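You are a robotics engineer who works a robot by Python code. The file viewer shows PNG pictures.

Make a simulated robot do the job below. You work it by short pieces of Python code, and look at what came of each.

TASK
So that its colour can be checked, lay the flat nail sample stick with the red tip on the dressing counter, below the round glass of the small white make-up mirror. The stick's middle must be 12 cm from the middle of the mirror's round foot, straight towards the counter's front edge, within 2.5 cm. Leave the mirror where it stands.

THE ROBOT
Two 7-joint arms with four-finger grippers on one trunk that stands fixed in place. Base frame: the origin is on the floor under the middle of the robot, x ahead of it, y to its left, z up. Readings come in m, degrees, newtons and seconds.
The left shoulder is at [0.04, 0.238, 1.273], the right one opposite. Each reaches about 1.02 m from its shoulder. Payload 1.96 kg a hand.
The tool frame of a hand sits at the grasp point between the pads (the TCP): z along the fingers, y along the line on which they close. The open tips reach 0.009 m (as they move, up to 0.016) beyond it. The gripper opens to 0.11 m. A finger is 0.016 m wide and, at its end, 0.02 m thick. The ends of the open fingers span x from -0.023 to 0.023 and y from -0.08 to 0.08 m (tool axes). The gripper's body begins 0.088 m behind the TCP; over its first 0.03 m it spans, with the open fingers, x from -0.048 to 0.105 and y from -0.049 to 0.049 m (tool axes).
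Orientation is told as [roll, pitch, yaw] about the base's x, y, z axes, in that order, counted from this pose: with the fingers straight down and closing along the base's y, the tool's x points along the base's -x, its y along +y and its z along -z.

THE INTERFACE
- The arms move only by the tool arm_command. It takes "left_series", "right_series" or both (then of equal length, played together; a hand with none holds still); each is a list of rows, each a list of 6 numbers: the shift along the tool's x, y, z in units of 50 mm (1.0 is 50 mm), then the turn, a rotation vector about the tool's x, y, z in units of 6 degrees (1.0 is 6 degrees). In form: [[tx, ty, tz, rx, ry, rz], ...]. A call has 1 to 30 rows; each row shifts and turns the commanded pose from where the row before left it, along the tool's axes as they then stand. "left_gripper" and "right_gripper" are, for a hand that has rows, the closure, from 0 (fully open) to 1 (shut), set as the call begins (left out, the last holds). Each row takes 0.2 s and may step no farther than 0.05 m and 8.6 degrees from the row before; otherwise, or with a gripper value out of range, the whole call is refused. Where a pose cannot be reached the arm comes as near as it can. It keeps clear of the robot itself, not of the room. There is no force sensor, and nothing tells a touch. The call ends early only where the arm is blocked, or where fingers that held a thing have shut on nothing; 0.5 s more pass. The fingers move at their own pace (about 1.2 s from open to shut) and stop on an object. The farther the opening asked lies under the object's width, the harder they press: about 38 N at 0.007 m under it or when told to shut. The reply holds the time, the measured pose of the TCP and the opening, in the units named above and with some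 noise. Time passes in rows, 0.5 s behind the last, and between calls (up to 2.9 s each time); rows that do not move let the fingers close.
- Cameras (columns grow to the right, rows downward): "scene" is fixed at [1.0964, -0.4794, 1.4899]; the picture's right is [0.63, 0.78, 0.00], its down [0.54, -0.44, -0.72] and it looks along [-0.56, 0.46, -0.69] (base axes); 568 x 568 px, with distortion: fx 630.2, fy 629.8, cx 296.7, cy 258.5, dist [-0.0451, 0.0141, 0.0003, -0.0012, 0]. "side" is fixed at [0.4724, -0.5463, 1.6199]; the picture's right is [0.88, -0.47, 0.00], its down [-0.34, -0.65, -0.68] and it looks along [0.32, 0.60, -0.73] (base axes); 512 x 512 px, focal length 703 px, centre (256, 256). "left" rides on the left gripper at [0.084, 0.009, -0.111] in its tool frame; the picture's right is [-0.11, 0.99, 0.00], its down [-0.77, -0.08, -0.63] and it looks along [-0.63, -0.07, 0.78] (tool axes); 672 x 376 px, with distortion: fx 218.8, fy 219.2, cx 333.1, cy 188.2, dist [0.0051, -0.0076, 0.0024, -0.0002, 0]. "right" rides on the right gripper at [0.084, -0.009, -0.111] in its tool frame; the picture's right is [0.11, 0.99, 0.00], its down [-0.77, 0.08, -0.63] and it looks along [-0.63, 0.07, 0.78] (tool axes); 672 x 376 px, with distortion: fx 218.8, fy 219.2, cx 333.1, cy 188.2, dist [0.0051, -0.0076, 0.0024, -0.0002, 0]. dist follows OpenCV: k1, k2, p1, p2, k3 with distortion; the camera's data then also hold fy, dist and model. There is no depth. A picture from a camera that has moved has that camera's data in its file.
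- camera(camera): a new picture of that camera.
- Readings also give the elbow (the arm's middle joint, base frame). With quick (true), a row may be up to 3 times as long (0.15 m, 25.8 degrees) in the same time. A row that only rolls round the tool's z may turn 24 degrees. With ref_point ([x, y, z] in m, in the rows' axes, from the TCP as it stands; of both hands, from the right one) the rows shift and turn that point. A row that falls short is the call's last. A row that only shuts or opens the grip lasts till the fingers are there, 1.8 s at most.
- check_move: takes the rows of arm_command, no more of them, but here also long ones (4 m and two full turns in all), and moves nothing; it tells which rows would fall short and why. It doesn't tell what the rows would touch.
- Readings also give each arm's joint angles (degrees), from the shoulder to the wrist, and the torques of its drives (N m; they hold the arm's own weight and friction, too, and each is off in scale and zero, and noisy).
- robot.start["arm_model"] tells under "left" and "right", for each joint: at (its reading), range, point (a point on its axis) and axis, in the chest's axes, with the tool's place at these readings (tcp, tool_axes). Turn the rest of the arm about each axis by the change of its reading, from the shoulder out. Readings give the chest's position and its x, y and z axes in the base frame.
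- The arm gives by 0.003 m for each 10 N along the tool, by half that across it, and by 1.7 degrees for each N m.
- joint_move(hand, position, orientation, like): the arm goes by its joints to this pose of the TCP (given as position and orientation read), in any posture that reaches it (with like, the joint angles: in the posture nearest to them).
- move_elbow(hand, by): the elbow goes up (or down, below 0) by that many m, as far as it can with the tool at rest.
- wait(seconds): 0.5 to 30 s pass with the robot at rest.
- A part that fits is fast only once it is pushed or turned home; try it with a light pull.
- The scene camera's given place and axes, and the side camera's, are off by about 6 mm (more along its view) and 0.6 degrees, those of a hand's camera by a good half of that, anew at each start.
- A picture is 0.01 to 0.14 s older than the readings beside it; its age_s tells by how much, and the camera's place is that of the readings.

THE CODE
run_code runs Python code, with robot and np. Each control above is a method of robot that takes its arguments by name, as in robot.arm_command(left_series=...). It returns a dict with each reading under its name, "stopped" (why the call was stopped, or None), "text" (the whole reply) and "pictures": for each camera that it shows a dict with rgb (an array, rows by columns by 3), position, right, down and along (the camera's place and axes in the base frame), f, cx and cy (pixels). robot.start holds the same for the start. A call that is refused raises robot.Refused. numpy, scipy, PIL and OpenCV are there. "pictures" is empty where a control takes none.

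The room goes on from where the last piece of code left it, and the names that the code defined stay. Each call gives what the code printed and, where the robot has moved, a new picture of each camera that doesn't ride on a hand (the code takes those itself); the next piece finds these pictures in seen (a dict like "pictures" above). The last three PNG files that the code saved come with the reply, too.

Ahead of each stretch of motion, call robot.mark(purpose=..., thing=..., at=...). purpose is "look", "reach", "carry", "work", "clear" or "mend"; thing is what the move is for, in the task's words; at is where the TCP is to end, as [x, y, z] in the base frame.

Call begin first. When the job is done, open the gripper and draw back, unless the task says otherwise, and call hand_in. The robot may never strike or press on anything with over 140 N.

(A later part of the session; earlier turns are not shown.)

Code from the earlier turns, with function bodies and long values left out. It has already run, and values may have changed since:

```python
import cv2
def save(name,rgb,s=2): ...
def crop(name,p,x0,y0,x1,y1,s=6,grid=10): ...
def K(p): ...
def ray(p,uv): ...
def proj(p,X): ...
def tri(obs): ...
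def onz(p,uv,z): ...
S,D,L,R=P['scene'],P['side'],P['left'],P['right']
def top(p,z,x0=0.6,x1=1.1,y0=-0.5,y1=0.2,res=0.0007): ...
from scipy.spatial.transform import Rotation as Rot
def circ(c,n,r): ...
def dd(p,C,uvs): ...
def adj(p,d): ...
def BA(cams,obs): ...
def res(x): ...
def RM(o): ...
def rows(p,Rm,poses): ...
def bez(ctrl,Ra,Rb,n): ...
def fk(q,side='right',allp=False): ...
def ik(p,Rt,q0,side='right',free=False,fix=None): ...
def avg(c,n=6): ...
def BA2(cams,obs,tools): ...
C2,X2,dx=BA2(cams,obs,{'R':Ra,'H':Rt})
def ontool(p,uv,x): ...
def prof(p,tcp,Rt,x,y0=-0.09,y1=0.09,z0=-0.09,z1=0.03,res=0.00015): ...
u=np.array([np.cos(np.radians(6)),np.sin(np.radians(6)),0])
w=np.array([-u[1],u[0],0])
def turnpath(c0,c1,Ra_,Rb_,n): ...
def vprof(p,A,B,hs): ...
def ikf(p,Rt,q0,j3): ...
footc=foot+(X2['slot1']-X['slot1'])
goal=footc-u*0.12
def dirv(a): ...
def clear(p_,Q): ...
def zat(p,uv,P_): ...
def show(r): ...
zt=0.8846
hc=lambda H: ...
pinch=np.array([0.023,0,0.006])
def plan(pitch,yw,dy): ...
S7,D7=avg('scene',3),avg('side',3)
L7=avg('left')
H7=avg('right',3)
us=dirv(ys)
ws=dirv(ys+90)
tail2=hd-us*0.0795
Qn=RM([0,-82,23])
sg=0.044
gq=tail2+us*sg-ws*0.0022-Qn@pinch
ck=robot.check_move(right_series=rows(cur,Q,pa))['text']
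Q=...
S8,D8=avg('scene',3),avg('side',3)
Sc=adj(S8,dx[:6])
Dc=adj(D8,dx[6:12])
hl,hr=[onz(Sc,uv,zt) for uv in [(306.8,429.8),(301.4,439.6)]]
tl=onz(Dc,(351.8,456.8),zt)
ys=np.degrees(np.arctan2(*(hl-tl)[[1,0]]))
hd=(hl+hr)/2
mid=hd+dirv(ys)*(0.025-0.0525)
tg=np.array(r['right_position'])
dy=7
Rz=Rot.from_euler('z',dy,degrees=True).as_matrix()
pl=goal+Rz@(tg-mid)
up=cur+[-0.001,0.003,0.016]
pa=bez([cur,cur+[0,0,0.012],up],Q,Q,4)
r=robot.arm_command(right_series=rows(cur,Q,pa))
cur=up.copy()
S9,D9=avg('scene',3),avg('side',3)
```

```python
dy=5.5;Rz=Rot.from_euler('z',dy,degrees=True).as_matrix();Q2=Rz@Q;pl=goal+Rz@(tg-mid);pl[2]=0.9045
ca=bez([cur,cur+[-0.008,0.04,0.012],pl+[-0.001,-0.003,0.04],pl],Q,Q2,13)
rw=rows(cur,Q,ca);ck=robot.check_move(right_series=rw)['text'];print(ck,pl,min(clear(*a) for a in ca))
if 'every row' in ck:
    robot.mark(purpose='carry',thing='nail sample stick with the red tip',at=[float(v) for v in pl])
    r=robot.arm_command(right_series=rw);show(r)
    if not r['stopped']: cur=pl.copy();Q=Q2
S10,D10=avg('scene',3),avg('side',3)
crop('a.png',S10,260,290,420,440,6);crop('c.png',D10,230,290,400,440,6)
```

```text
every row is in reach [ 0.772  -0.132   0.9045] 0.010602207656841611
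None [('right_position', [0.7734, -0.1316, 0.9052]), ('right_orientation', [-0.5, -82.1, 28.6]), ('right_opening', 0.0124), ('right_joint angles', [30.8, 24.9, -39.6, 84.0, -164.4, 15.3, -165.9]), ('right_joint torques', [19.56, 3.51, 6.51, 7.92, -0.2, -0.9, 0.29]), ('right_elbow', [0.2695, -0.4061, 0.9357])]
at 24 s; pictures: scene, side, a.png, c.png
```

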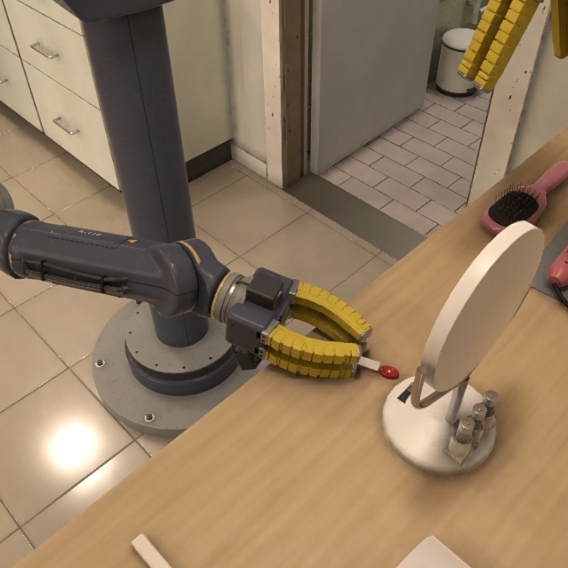

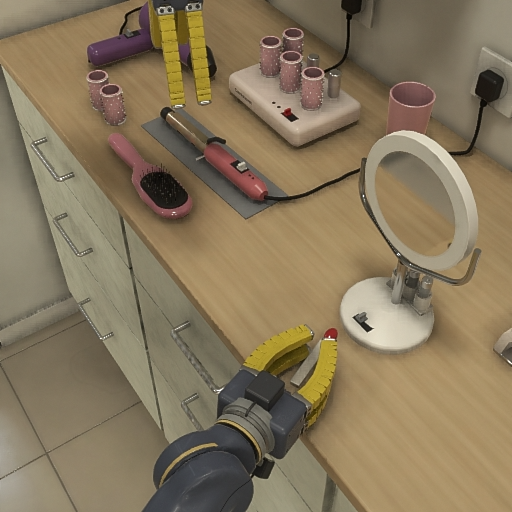

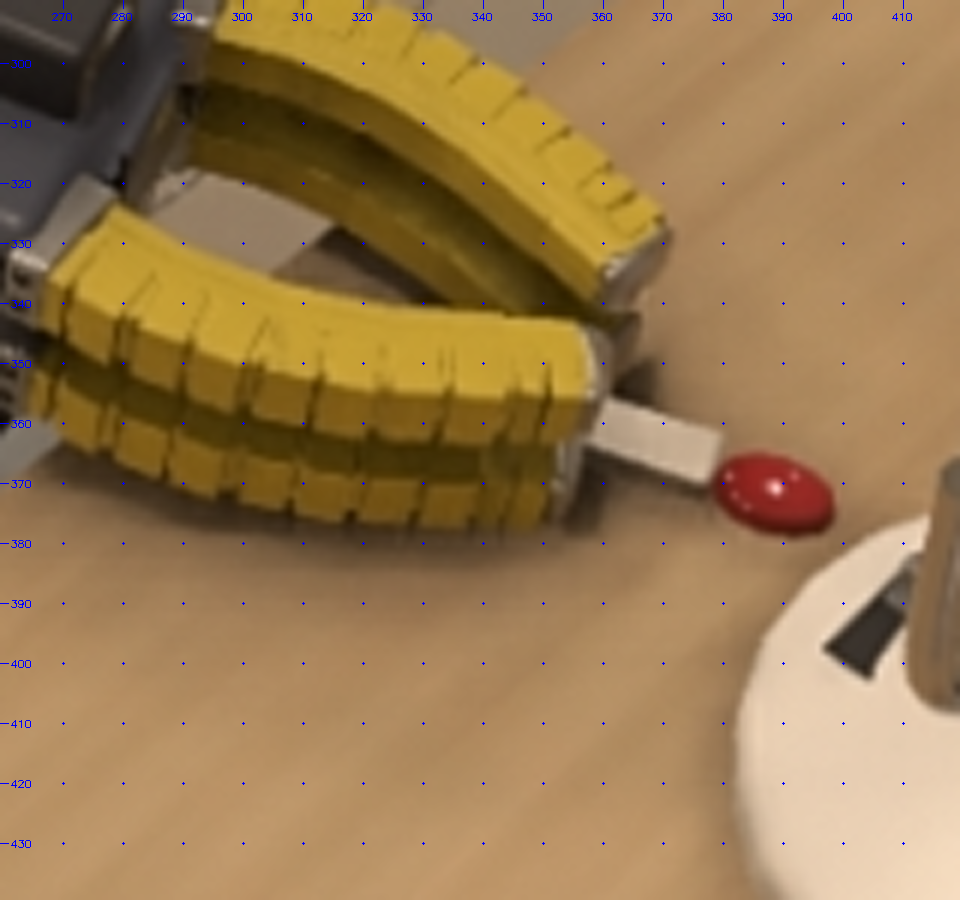

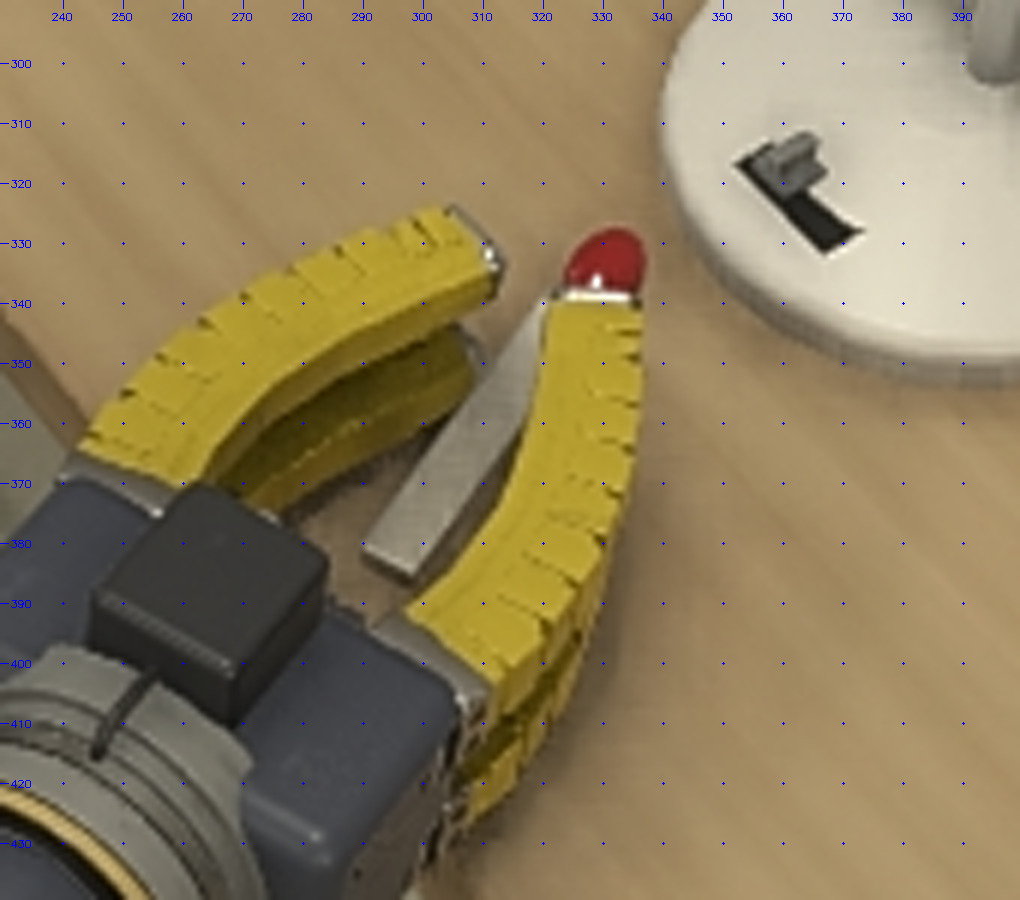

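```python
Sc=adj(S10,dx[:6]);Dc=adj(D10,dx[6:12])
hd=(onz(Sc,(380.3,362),zt)+onz(Sc,(377.3,370.7),zt))/2;tl_=(onz(Dc,(289.6,381),zt)+onz(Dc,(298,385.3),zt))/2
d=(hd-tl_)/np.linalg.norm(hd-tl_);mid=tl_+d*0.0523;print(np.linalg.norm(hd-tl_),mid,goal,(footc-mid)@u,(mid-footc)@w)
b=-dirv(28.5);end=cur+b*0.12+[0,-0.02,0.11];Qe=RM([0,-66,28.5])
pa=bez([cur,cur+b*0.012+[0,0,0.06],end],Q,Qe,10)
rw=rows(cur,Q,pa);ck=robot.check_move(right_series=rw)['text'];print(ck,[round(clear(*a),3) for a in pa])
if 'every row' in ck and np.linalg.norm((mid-goal)[:2])<0.008:
    robot.mark(purpose='clear',thing='nail sample stick with the red tip',at=[float(v) for v in end])
    r=robot.arm_command(right_series=[[0]*6],right_gripper=0.62);show(r)
    r=robot.arm_command(right_series=rw,right_gripper=0.0);show(r);cur=end.copy();Q=Qe
S11,D11=avg('scene',3),avg('side',3)
crop('a.png',S11,300,320,430,410,8);crop('c.png',D11,275,305,385,400,8)
```

```text
0.07935473955117622 [ 0.7802 -0.1255  0.8846] [ 0.779  -0.1258  0.8873] 0.11877041828601606 0.00016280824007916457
every row is in reach [0.016, 0.027, 0.039, 0.06, 0.084, 0.111, 0.136, 0.157, 0.171, 0.176]
None [('right_position', [0.773, -0.1322, 0.9042]), ('right_orientation', [-0.7, -82.2, 29.2]), ('right_opening', 0.0424), ('right_joint angles', [31.2, 25.4, -40.4, 83.8, -163.5, 14.5, -165.7]), ('right_joint torques', [18.55, 1.94, 6.01, 8.18, -0.1, -0.89, 0.27]), ('right_elbow', [0.27, -0.4092, 0.933])]
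None [('right_position', [0.6673, -0.2093, 1.0142]), ('right_orientation', [-0.1, -65.8, 28.9]), ('right_opening', 0.1101), ('right_joint angles', [37.4, 47.9, -44.5, 116.1, -161.8, 51.6, -162.5]), ('right_joint torques', [18.24, 9.73, 10.23, 5.13, -0.48, -1.36, 0.29]), ('right_elbow', [0.2482, -0.5515, 1.0347])]
at 28 s; pictures: scene, side, a.png, c.png
```

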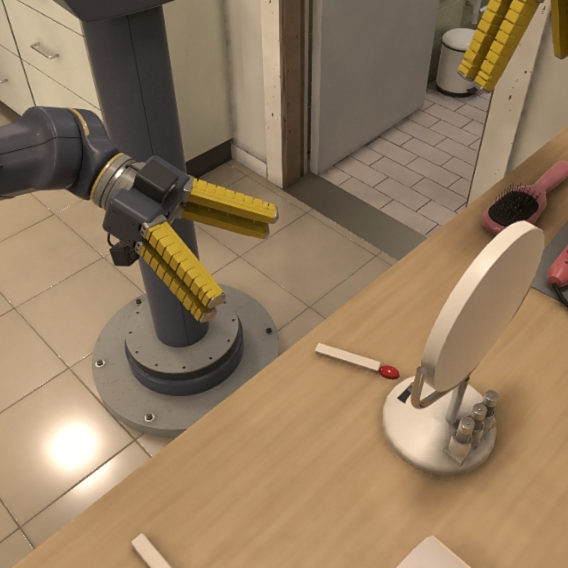

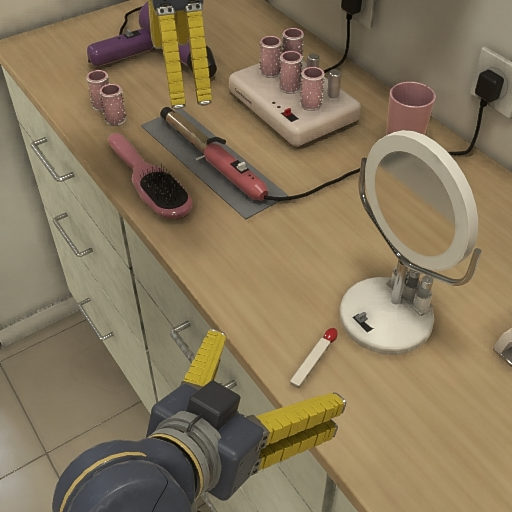

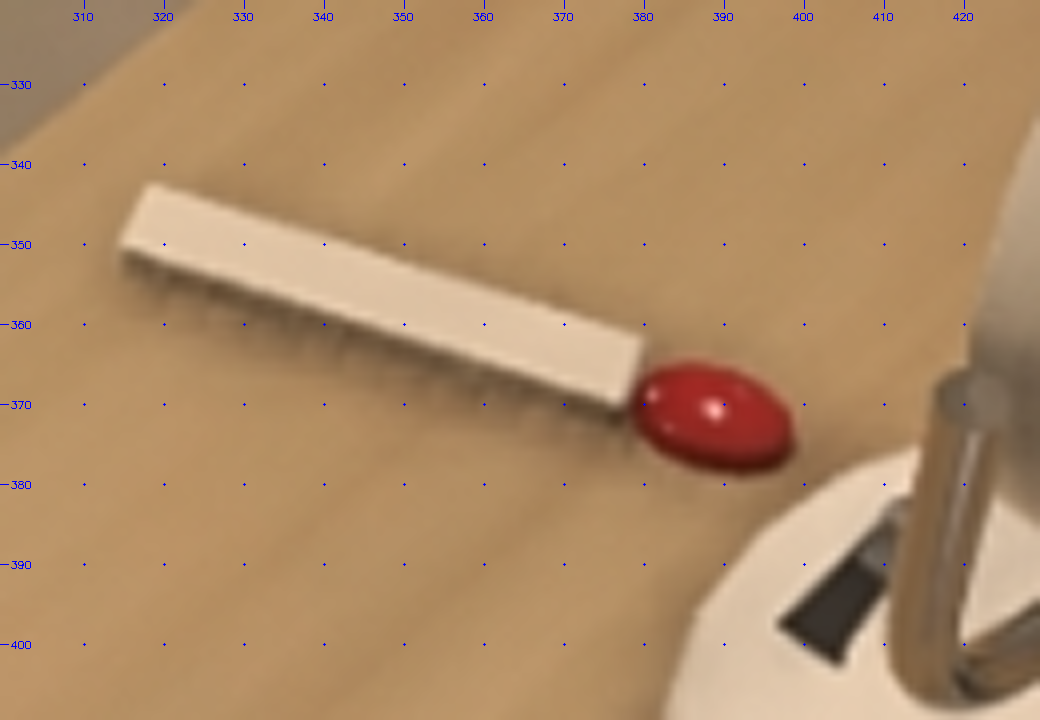

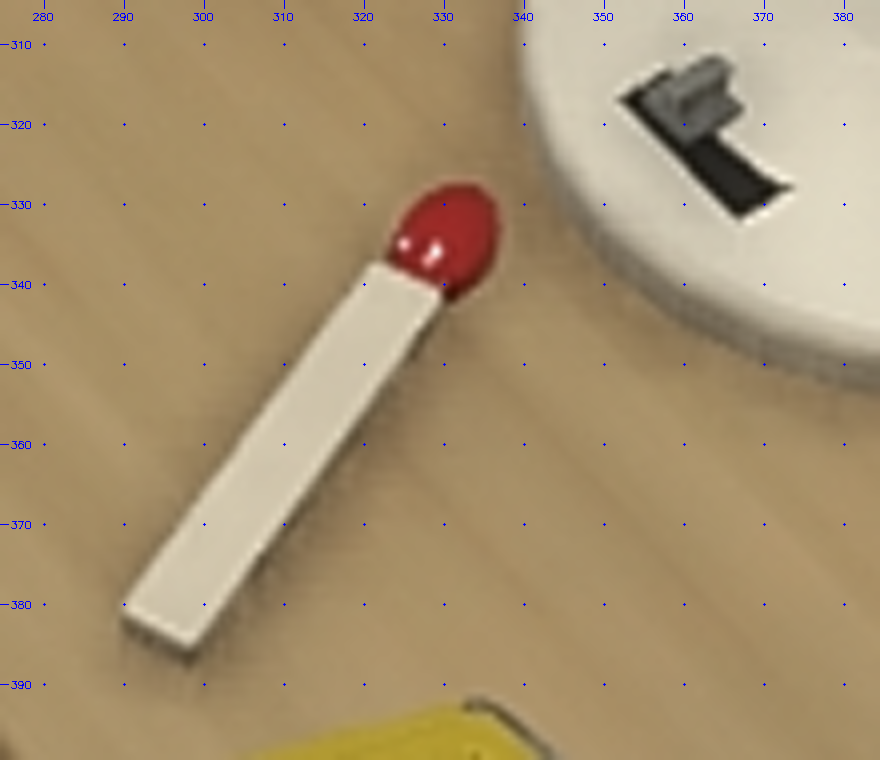

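```python
Sc=adj(S11,dx[:6]);Dc=adj(D11,dx[6:12])
cs=[tri([(Sc,a),(Dc,b)])[0] for a,b in [((318,342),(289.8,381)),((314,350.5),(298,385.7)),((380.2,361.7),(321.5,336.7)),((377.2,370.5),(330,341.2))]]
tl_=(cs[0]+cs[1])/2;hd=(cs[2]+cs[3])/2;d=(hd-tl_)/np.linalg.norm(hd-tl_);mid=tl_+d*0.0523
print(np.array(cs),mid,'towards edge',(footc-mid)@u,'sideways',(mid-footc)@w)
g1=lambda p:cv2.cvtColor(np.asarray(p['rgb'],np.uint8),cv2.COLOR_RGB2GRAY).astype(np.float32)[125:350,342:490]
print('mirror shift px',cv2.phaseCorrelate(g1(D),g1(D11)))
save('a.png',avg('left',1)['rgb'])
```

```text
[[ 0.7311 -0.1455  0.8856]
 [ 0.737  -0.1562  0.8841]
 [ 0.8008 -0.1072  0.8859]
 [ 0.8071 -0.1181  0.8847]] [ 0.7799 -0.1258  0.8852] towards edge 0.1190912155879002 sideways -9.476898196585678e-05
mirror shift px ((0.005611649034960919, 0.5017830232633003), 0.9862491265190972)
at 28 s; pictures: a.png
```

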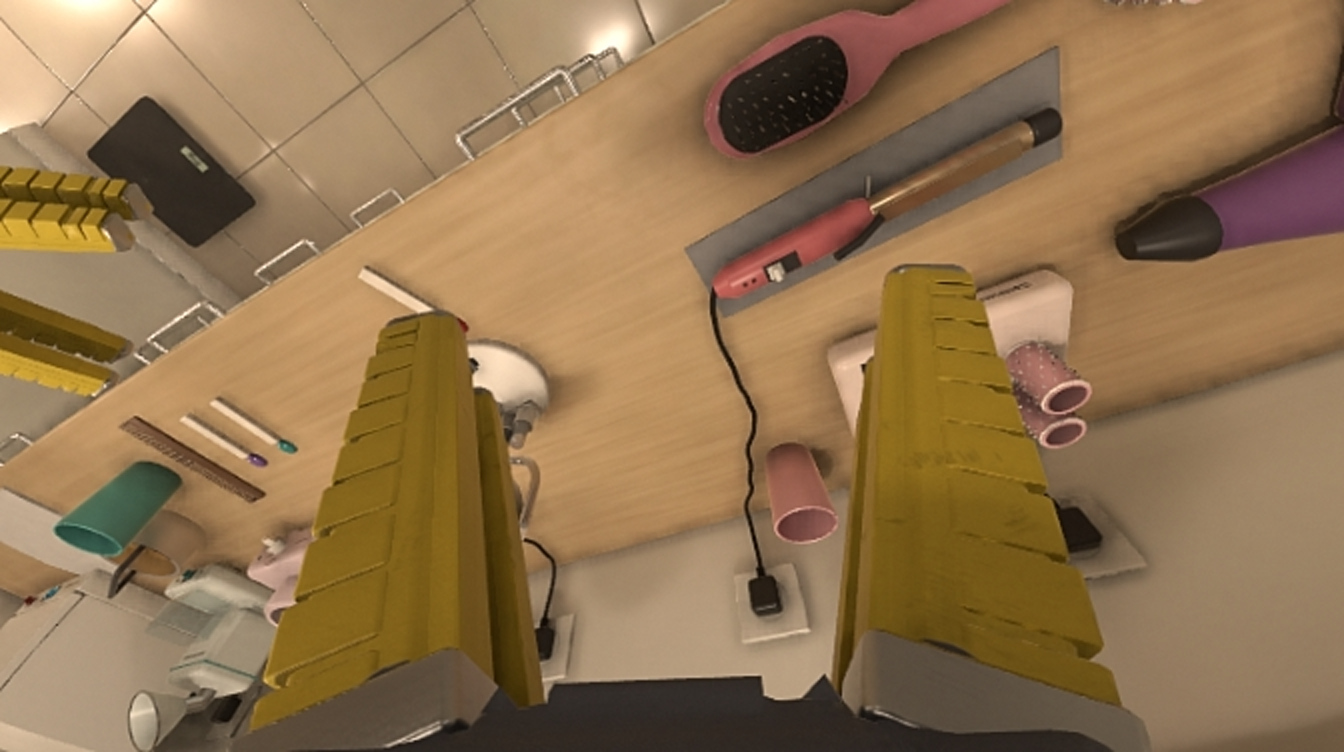

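Request:
hand_in()

```text
Handed in.
```

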